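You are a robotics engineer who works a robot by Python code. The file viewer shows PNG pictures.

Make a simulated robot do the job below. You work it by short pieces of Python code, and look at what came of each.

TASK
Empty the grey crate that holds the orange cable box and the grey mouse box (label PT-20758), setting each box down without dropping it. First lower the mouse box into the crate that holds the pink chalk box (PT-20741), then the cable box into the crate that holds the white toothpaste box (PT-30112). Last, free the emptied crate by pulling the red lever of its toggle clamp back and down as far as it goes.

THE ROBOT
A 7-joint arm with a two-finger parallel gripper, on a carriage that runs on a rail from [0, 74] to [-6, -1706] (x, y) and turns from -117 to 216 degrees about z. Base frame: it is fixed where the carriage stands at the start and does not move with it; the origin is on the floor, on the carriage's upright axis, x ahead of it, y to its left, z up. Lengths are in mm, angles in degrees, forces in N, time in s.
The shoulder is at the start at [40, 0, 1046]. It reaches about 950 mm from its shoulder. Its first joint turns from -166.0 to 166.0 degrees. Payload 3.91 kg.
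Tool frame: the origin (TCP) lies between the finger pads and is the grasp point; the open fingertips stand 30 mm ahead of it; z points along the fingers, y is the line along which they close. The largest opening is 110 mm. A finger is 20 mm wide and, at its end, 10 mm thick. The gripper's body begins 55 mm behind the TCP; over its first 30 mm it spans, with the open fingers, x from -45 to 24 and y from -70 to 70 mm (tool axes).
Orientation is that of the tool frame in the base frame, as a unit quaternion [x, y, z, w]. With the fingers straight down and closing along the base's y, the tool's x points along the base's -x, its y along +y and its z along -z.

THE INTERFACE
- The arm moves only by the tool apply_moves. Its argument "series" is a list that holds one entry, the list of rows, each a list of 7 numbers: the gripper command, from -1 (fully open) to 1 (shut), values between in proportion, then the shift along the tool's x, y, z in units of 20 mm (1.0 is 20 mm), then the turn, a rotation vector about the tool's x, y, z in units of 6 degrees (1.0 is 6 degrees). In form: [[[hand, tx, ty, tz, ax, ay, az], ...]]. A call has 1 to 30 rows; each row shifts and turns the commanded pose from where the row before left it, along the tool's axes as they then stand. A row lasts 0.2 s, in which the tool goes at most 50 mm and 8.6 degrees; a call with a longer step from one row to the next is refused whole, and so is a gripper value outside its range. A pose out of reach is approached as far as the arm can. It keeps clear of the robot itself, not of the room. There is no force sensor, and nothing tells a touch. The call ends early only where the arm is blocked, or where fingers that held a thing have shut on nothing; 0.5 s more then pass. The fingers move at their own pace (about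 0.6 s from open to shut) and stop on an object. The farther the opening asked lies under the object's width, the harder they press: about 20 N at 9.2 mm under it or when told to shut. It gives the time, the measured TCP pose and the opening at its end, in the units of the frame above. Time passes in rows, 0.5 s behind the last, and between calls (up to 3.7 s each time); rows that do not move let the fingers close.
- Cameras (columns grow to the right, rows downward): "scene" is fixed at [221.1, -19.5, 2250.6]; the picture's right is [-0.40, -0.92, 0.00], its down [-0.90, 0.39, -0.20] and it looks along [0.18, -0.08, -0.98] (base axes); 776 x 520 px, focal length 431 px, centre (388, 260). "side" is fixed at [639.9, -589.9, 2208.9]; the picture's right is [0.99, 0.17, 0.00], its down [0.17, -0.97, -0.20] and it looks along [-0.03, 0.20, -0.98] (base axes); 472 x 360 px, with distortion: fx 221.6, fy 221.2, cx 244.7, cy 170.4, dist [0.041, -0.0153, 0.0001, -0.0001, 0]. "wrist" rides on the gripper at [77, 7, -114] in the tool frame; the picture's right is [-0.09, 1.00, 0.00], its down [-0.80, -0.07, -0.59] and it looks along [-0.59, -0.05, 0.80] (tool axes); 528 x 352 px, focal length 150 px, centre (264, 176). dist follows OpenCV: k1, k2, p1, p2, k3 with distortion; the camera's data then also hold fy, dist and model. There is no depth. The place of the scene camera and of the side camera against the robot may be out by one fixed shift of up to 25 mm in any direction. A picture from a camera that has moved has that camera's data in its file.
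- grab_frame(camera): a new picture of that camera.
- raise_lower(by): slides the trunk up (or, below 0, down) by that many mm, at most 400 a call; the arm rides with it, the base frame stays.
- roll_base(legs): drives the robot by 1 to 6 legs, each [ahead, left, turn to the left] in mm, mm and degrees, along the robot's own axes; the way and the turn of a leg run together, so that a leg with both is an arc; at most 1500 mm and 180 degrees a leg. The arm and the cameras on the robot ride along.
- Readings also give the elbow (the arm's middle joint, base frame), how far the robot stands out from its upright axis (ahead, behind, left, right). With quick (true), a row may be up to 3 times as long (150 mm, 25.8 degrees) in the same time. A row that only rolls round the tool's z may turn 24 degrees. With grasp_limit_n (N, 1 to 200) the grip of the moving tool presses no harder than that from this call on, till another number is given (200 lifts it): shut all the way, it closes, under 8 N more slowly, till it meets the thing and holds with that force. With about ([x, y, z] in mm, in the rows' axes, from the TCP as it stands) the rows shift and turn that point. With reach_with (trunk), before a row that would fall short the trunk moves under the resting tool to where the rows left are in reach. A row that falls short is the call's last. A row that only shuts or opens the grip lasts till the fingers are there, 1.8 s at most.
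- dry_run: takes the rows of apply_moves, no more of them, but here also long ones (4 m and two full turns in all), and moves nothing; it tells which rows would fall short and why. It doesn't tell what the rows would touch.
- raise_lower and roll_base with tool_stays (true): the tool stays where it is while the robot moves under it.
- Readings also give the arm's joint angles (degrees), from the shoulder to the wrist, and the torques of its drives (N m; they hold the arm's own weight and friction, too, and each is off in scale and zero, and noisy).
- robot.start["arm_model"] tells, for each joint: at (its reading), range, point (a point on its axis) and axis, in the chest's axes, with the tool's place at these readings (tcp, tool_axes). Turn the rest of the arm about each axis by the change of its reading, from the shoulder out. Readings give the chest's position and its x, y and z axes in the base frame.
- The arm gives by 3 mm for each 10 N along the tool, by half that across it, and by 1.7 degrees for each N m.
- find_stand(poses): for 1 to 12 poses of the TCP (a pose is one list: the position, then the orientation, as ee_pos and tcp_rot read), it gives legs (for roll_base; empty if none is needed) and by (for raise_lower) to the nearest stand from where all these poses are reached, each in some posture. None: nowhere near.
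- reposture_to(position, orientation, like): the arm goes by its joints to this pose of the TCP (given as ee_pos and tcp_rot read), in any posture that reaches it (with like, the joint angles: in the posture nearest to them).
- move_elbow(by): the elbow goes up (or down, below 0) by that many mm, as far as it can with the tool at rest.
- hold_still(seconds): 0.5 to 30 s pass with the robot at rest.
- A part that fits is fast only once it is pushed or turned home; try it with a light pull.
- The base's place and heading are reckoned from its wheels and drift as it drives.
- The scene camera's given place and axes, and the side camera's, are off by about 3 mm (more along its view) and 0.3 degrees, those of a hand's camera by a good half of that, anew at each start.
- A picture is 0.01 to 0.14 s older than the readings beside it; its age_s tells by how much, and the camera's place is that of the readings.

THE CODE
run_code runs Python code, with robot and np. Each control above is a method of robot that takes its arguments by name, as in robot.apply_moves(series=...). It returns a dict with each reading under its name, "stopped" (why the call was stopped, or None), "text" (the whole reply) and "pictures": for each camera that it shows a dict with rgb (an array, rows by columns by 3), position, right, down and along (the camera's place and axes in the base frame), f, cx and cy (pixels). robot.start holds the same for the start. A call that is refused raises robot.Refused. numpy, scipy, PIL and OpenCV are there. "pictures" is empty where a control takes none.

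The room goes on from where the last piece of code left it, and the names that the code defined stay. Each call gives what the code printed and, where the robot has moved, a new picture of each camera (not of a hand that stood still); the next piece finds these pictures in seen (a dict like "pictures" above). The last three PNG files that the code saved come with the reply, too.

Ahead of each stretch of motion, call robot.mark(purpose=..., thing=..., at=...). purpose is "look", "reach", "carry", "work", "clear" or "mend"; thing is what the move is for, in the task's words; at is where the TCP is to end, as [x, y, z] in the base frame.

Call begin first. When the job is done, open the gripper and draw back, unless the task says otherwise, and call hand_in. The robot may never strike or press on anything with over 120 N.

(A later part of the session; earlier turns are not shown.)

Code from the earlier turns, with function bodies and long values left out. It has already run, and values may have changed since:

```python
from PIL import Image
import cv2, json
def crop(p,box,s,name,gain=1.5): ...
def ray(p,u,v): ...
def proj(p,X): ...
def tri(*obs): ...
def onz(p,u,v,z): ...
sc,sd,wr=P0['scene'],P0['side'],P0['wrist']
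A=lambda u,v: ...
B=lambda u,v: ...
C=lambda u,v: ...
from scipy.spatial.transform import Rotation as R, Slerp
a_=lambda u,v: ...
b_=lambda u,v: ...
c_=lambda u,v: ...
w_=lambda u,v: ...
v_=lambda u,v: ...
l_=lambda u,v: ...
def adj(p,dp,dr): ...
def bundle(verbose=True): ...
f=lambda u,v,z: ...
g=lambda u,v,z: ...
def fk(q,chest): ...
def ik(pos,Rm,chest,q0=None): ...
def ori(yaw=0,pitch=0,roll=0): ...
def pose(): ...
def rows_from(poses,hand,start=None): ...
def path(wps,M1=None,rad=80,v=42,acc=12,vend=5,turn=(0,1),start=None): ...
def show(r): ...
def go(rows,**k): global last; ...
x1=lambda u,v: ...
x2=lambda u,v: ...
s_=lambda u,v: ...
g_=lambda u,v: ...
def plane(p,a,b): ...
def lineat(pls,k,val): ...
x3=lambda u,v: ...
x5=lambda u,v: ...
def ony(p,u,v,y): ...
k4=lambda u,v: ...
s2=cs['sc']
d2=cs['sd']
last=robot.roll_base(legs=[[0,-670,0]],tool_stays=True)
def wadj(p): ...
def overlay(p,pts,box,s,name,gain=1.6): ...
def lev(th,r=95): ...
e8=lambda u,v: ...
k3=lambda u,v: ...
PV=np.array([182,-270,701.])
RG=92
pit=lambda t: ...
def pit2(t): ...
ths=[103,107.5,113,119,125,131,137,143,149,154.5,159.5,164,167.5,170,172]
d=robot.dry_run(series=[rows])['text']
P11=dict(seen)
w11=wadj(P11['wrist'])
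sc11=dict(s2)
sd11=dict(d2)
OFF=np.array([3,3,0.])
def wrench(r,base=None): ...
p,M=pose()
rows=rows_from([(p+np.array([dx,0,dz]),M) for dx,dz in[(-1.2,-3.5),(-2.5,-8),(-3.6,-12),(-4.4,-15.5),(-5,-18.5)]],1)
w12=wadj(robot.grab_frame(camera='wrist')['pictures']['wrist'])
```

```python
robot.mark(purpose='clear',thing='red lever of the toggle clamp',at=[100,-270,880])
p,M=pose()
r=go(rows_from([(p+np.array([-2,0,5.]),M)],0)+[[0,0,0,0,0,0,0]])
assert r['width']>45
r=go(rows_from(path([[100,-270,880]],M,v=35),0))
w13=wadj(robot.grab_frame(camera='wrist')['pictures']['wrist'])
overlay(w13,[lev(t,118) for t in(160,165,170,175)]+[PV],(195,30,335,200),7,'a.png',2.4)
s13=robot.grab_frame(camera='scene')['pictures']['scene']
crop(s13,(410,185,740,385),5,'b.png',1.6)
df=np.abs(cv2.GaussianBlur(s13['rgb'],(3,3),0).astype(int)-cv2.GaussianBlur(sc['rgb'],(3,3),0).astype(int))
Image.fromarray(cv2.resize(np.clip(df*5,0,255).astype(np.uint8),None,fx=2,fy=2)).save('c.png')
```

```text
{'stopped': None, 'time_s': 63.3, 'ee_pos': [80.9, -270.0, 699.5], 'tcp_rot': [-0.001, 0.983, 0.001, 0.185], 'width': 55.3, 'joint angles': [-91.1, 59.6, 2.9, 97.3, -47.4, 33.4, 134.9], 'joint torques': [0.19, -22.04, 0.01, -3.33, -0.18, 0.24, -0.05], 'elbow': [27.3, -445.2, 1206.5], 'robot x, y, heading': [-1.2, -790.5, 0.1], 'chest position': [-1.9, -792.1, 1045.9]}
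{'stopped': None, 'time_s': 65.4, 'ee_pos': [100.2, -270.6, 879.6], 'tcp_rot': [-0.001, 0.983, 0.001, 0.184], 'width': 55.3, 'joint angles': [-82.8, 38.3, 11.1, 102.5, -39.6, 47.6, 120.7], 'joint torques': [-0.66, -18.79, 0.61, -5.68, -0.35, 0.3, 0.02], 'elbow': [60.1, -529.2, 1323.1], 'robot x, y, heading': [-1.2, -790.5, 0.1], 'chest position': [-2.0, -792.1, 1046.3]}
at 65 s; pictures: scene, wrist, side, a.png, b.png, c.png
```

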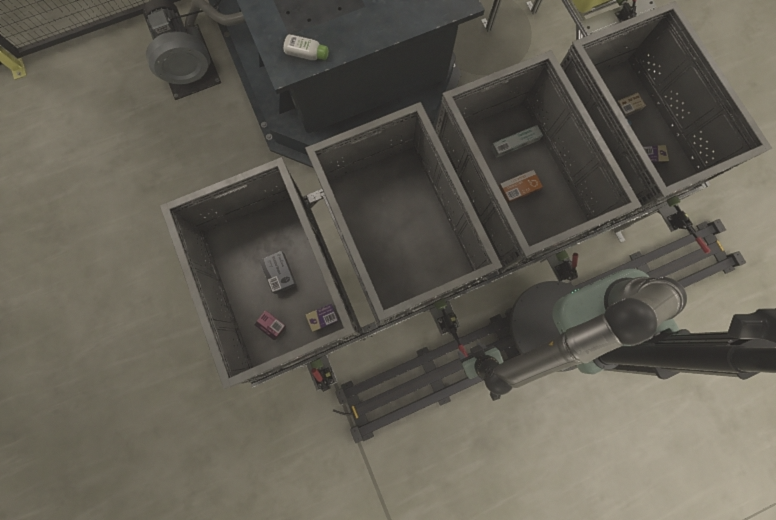

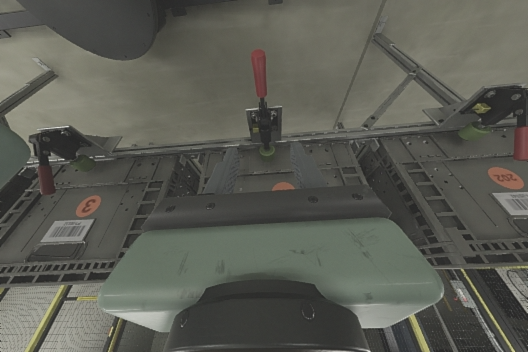

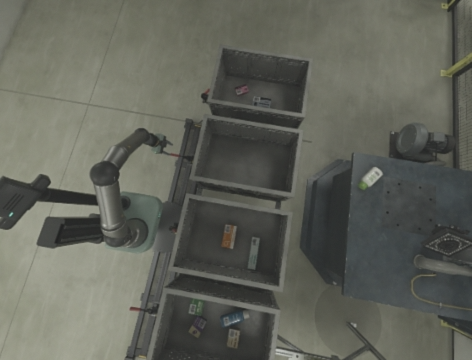

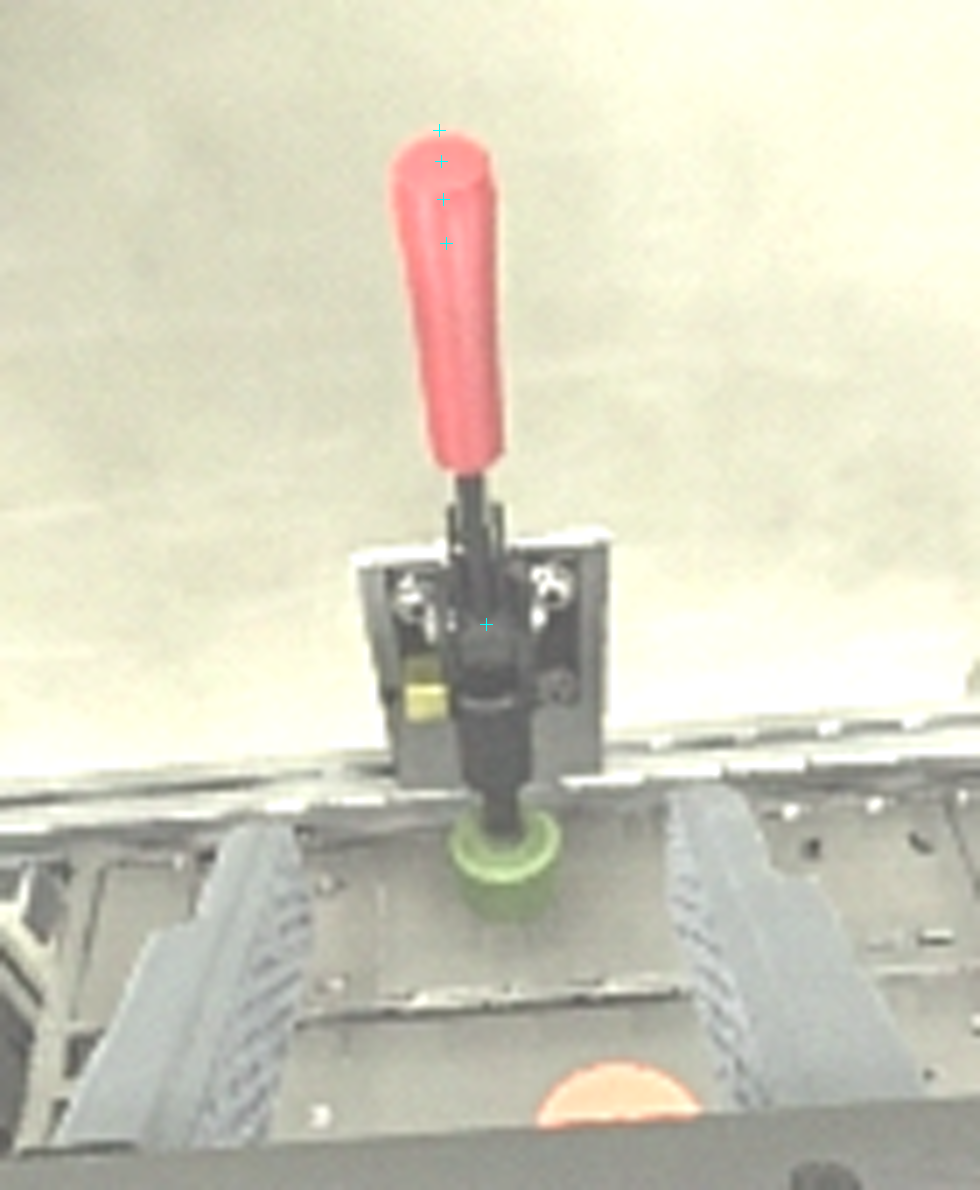

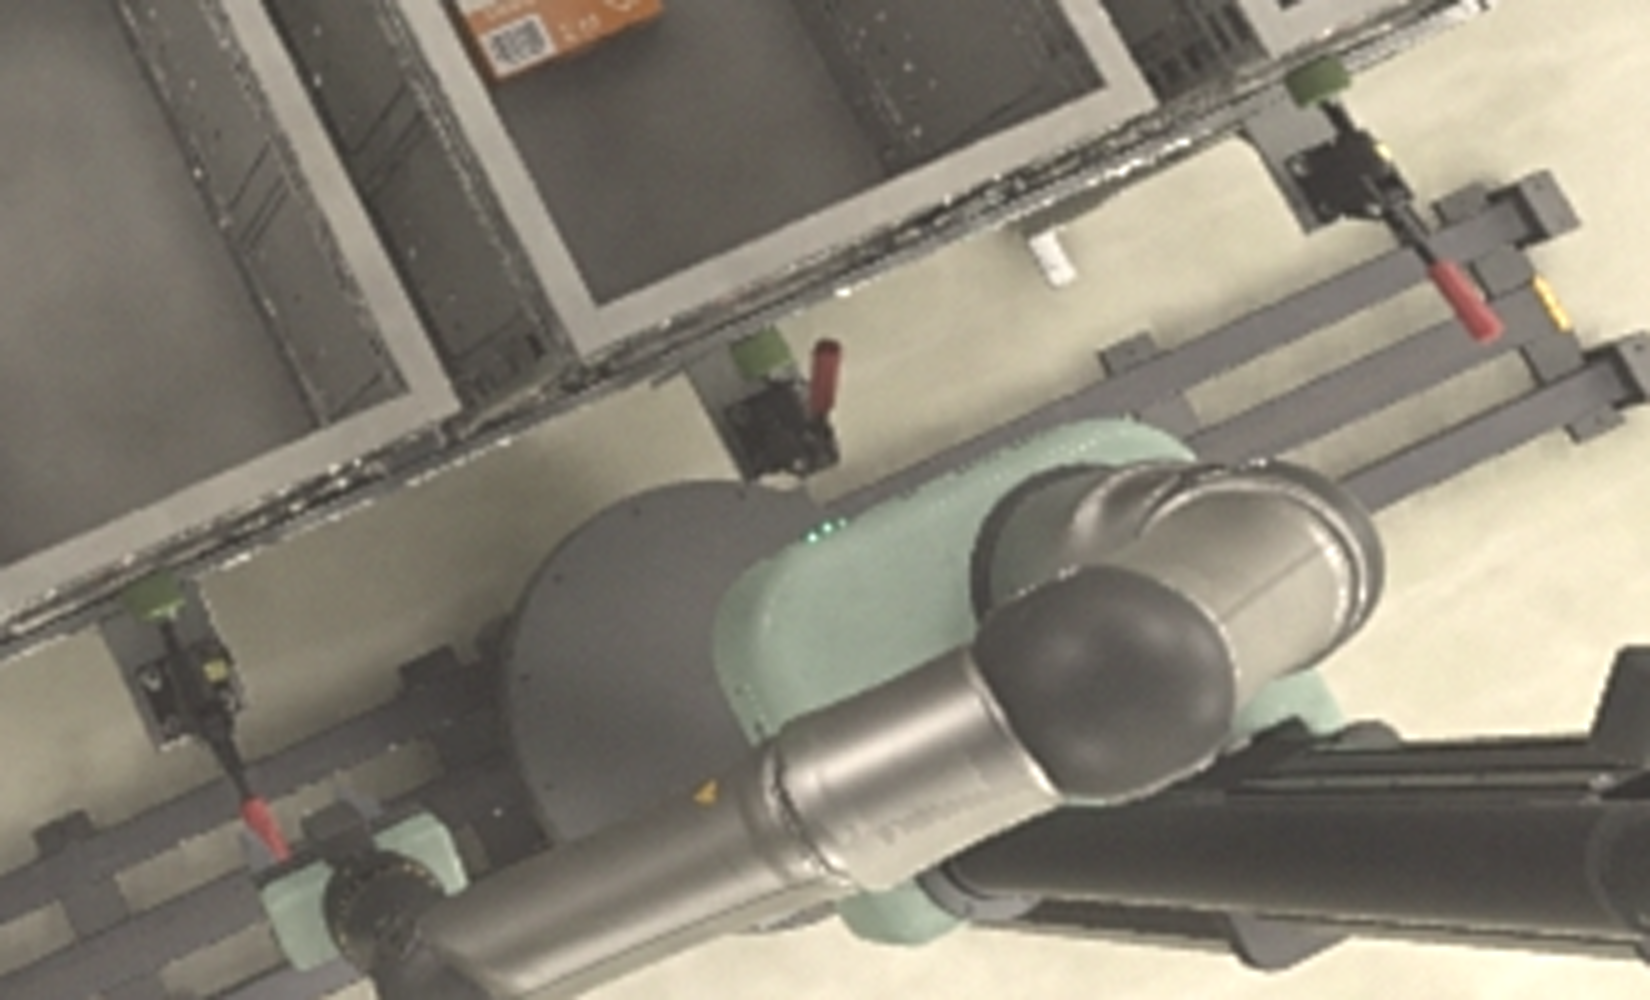

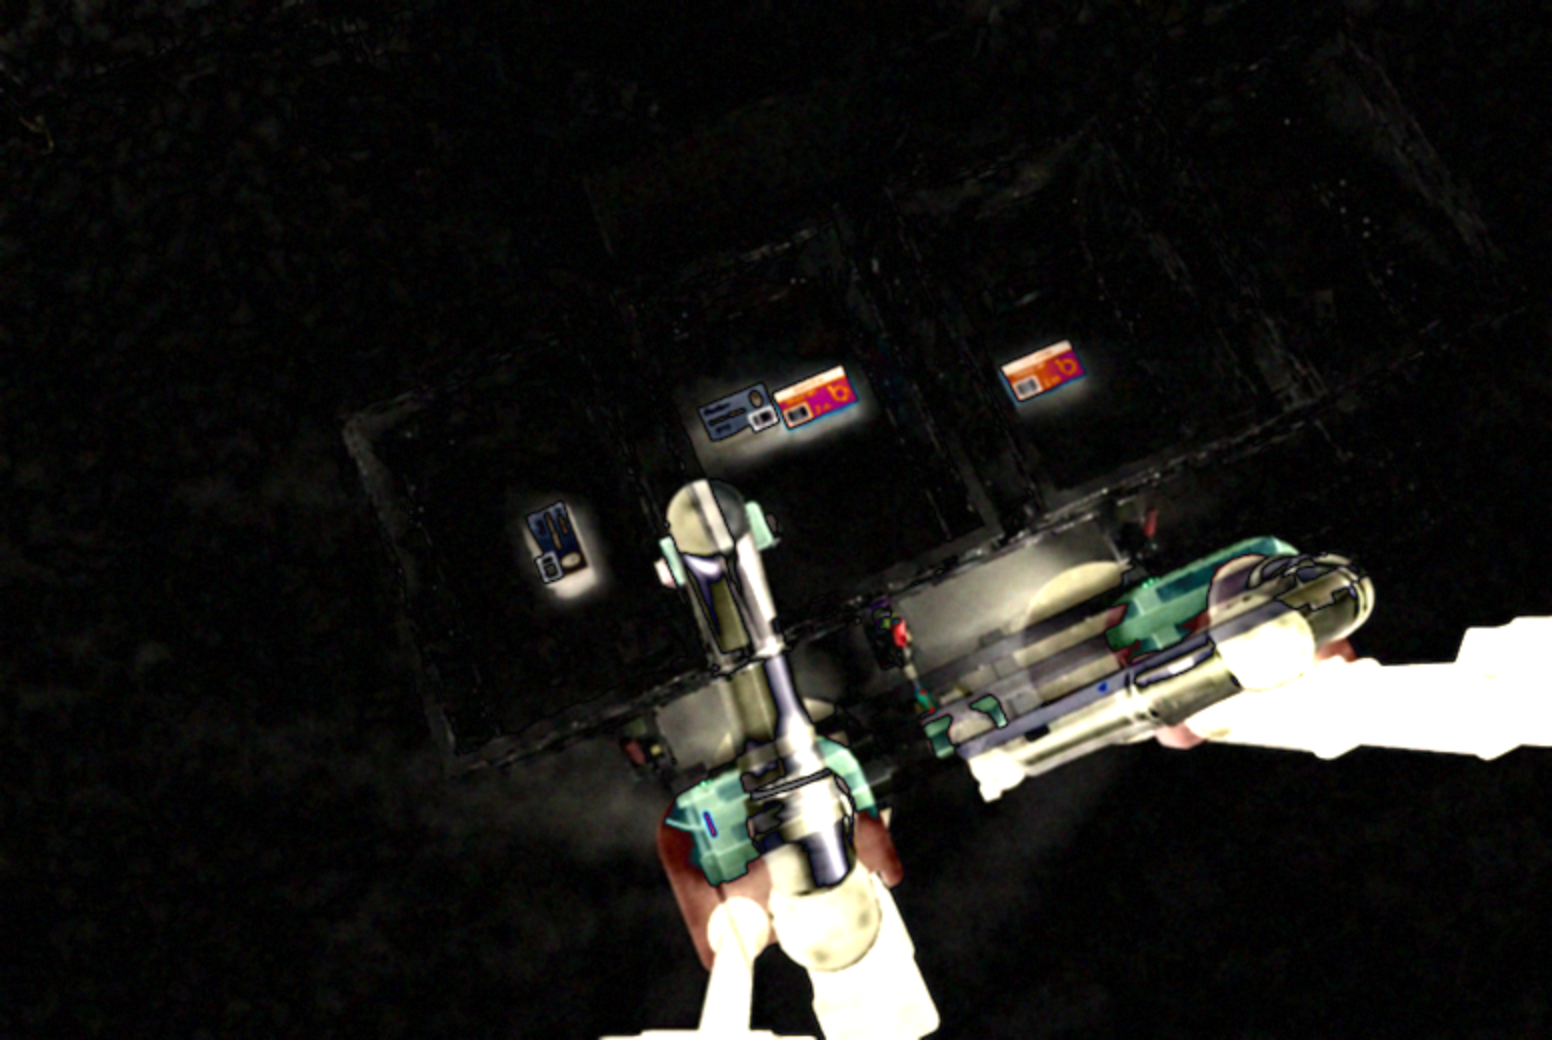

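Request:
hand_in()

```text
Handed in.
```

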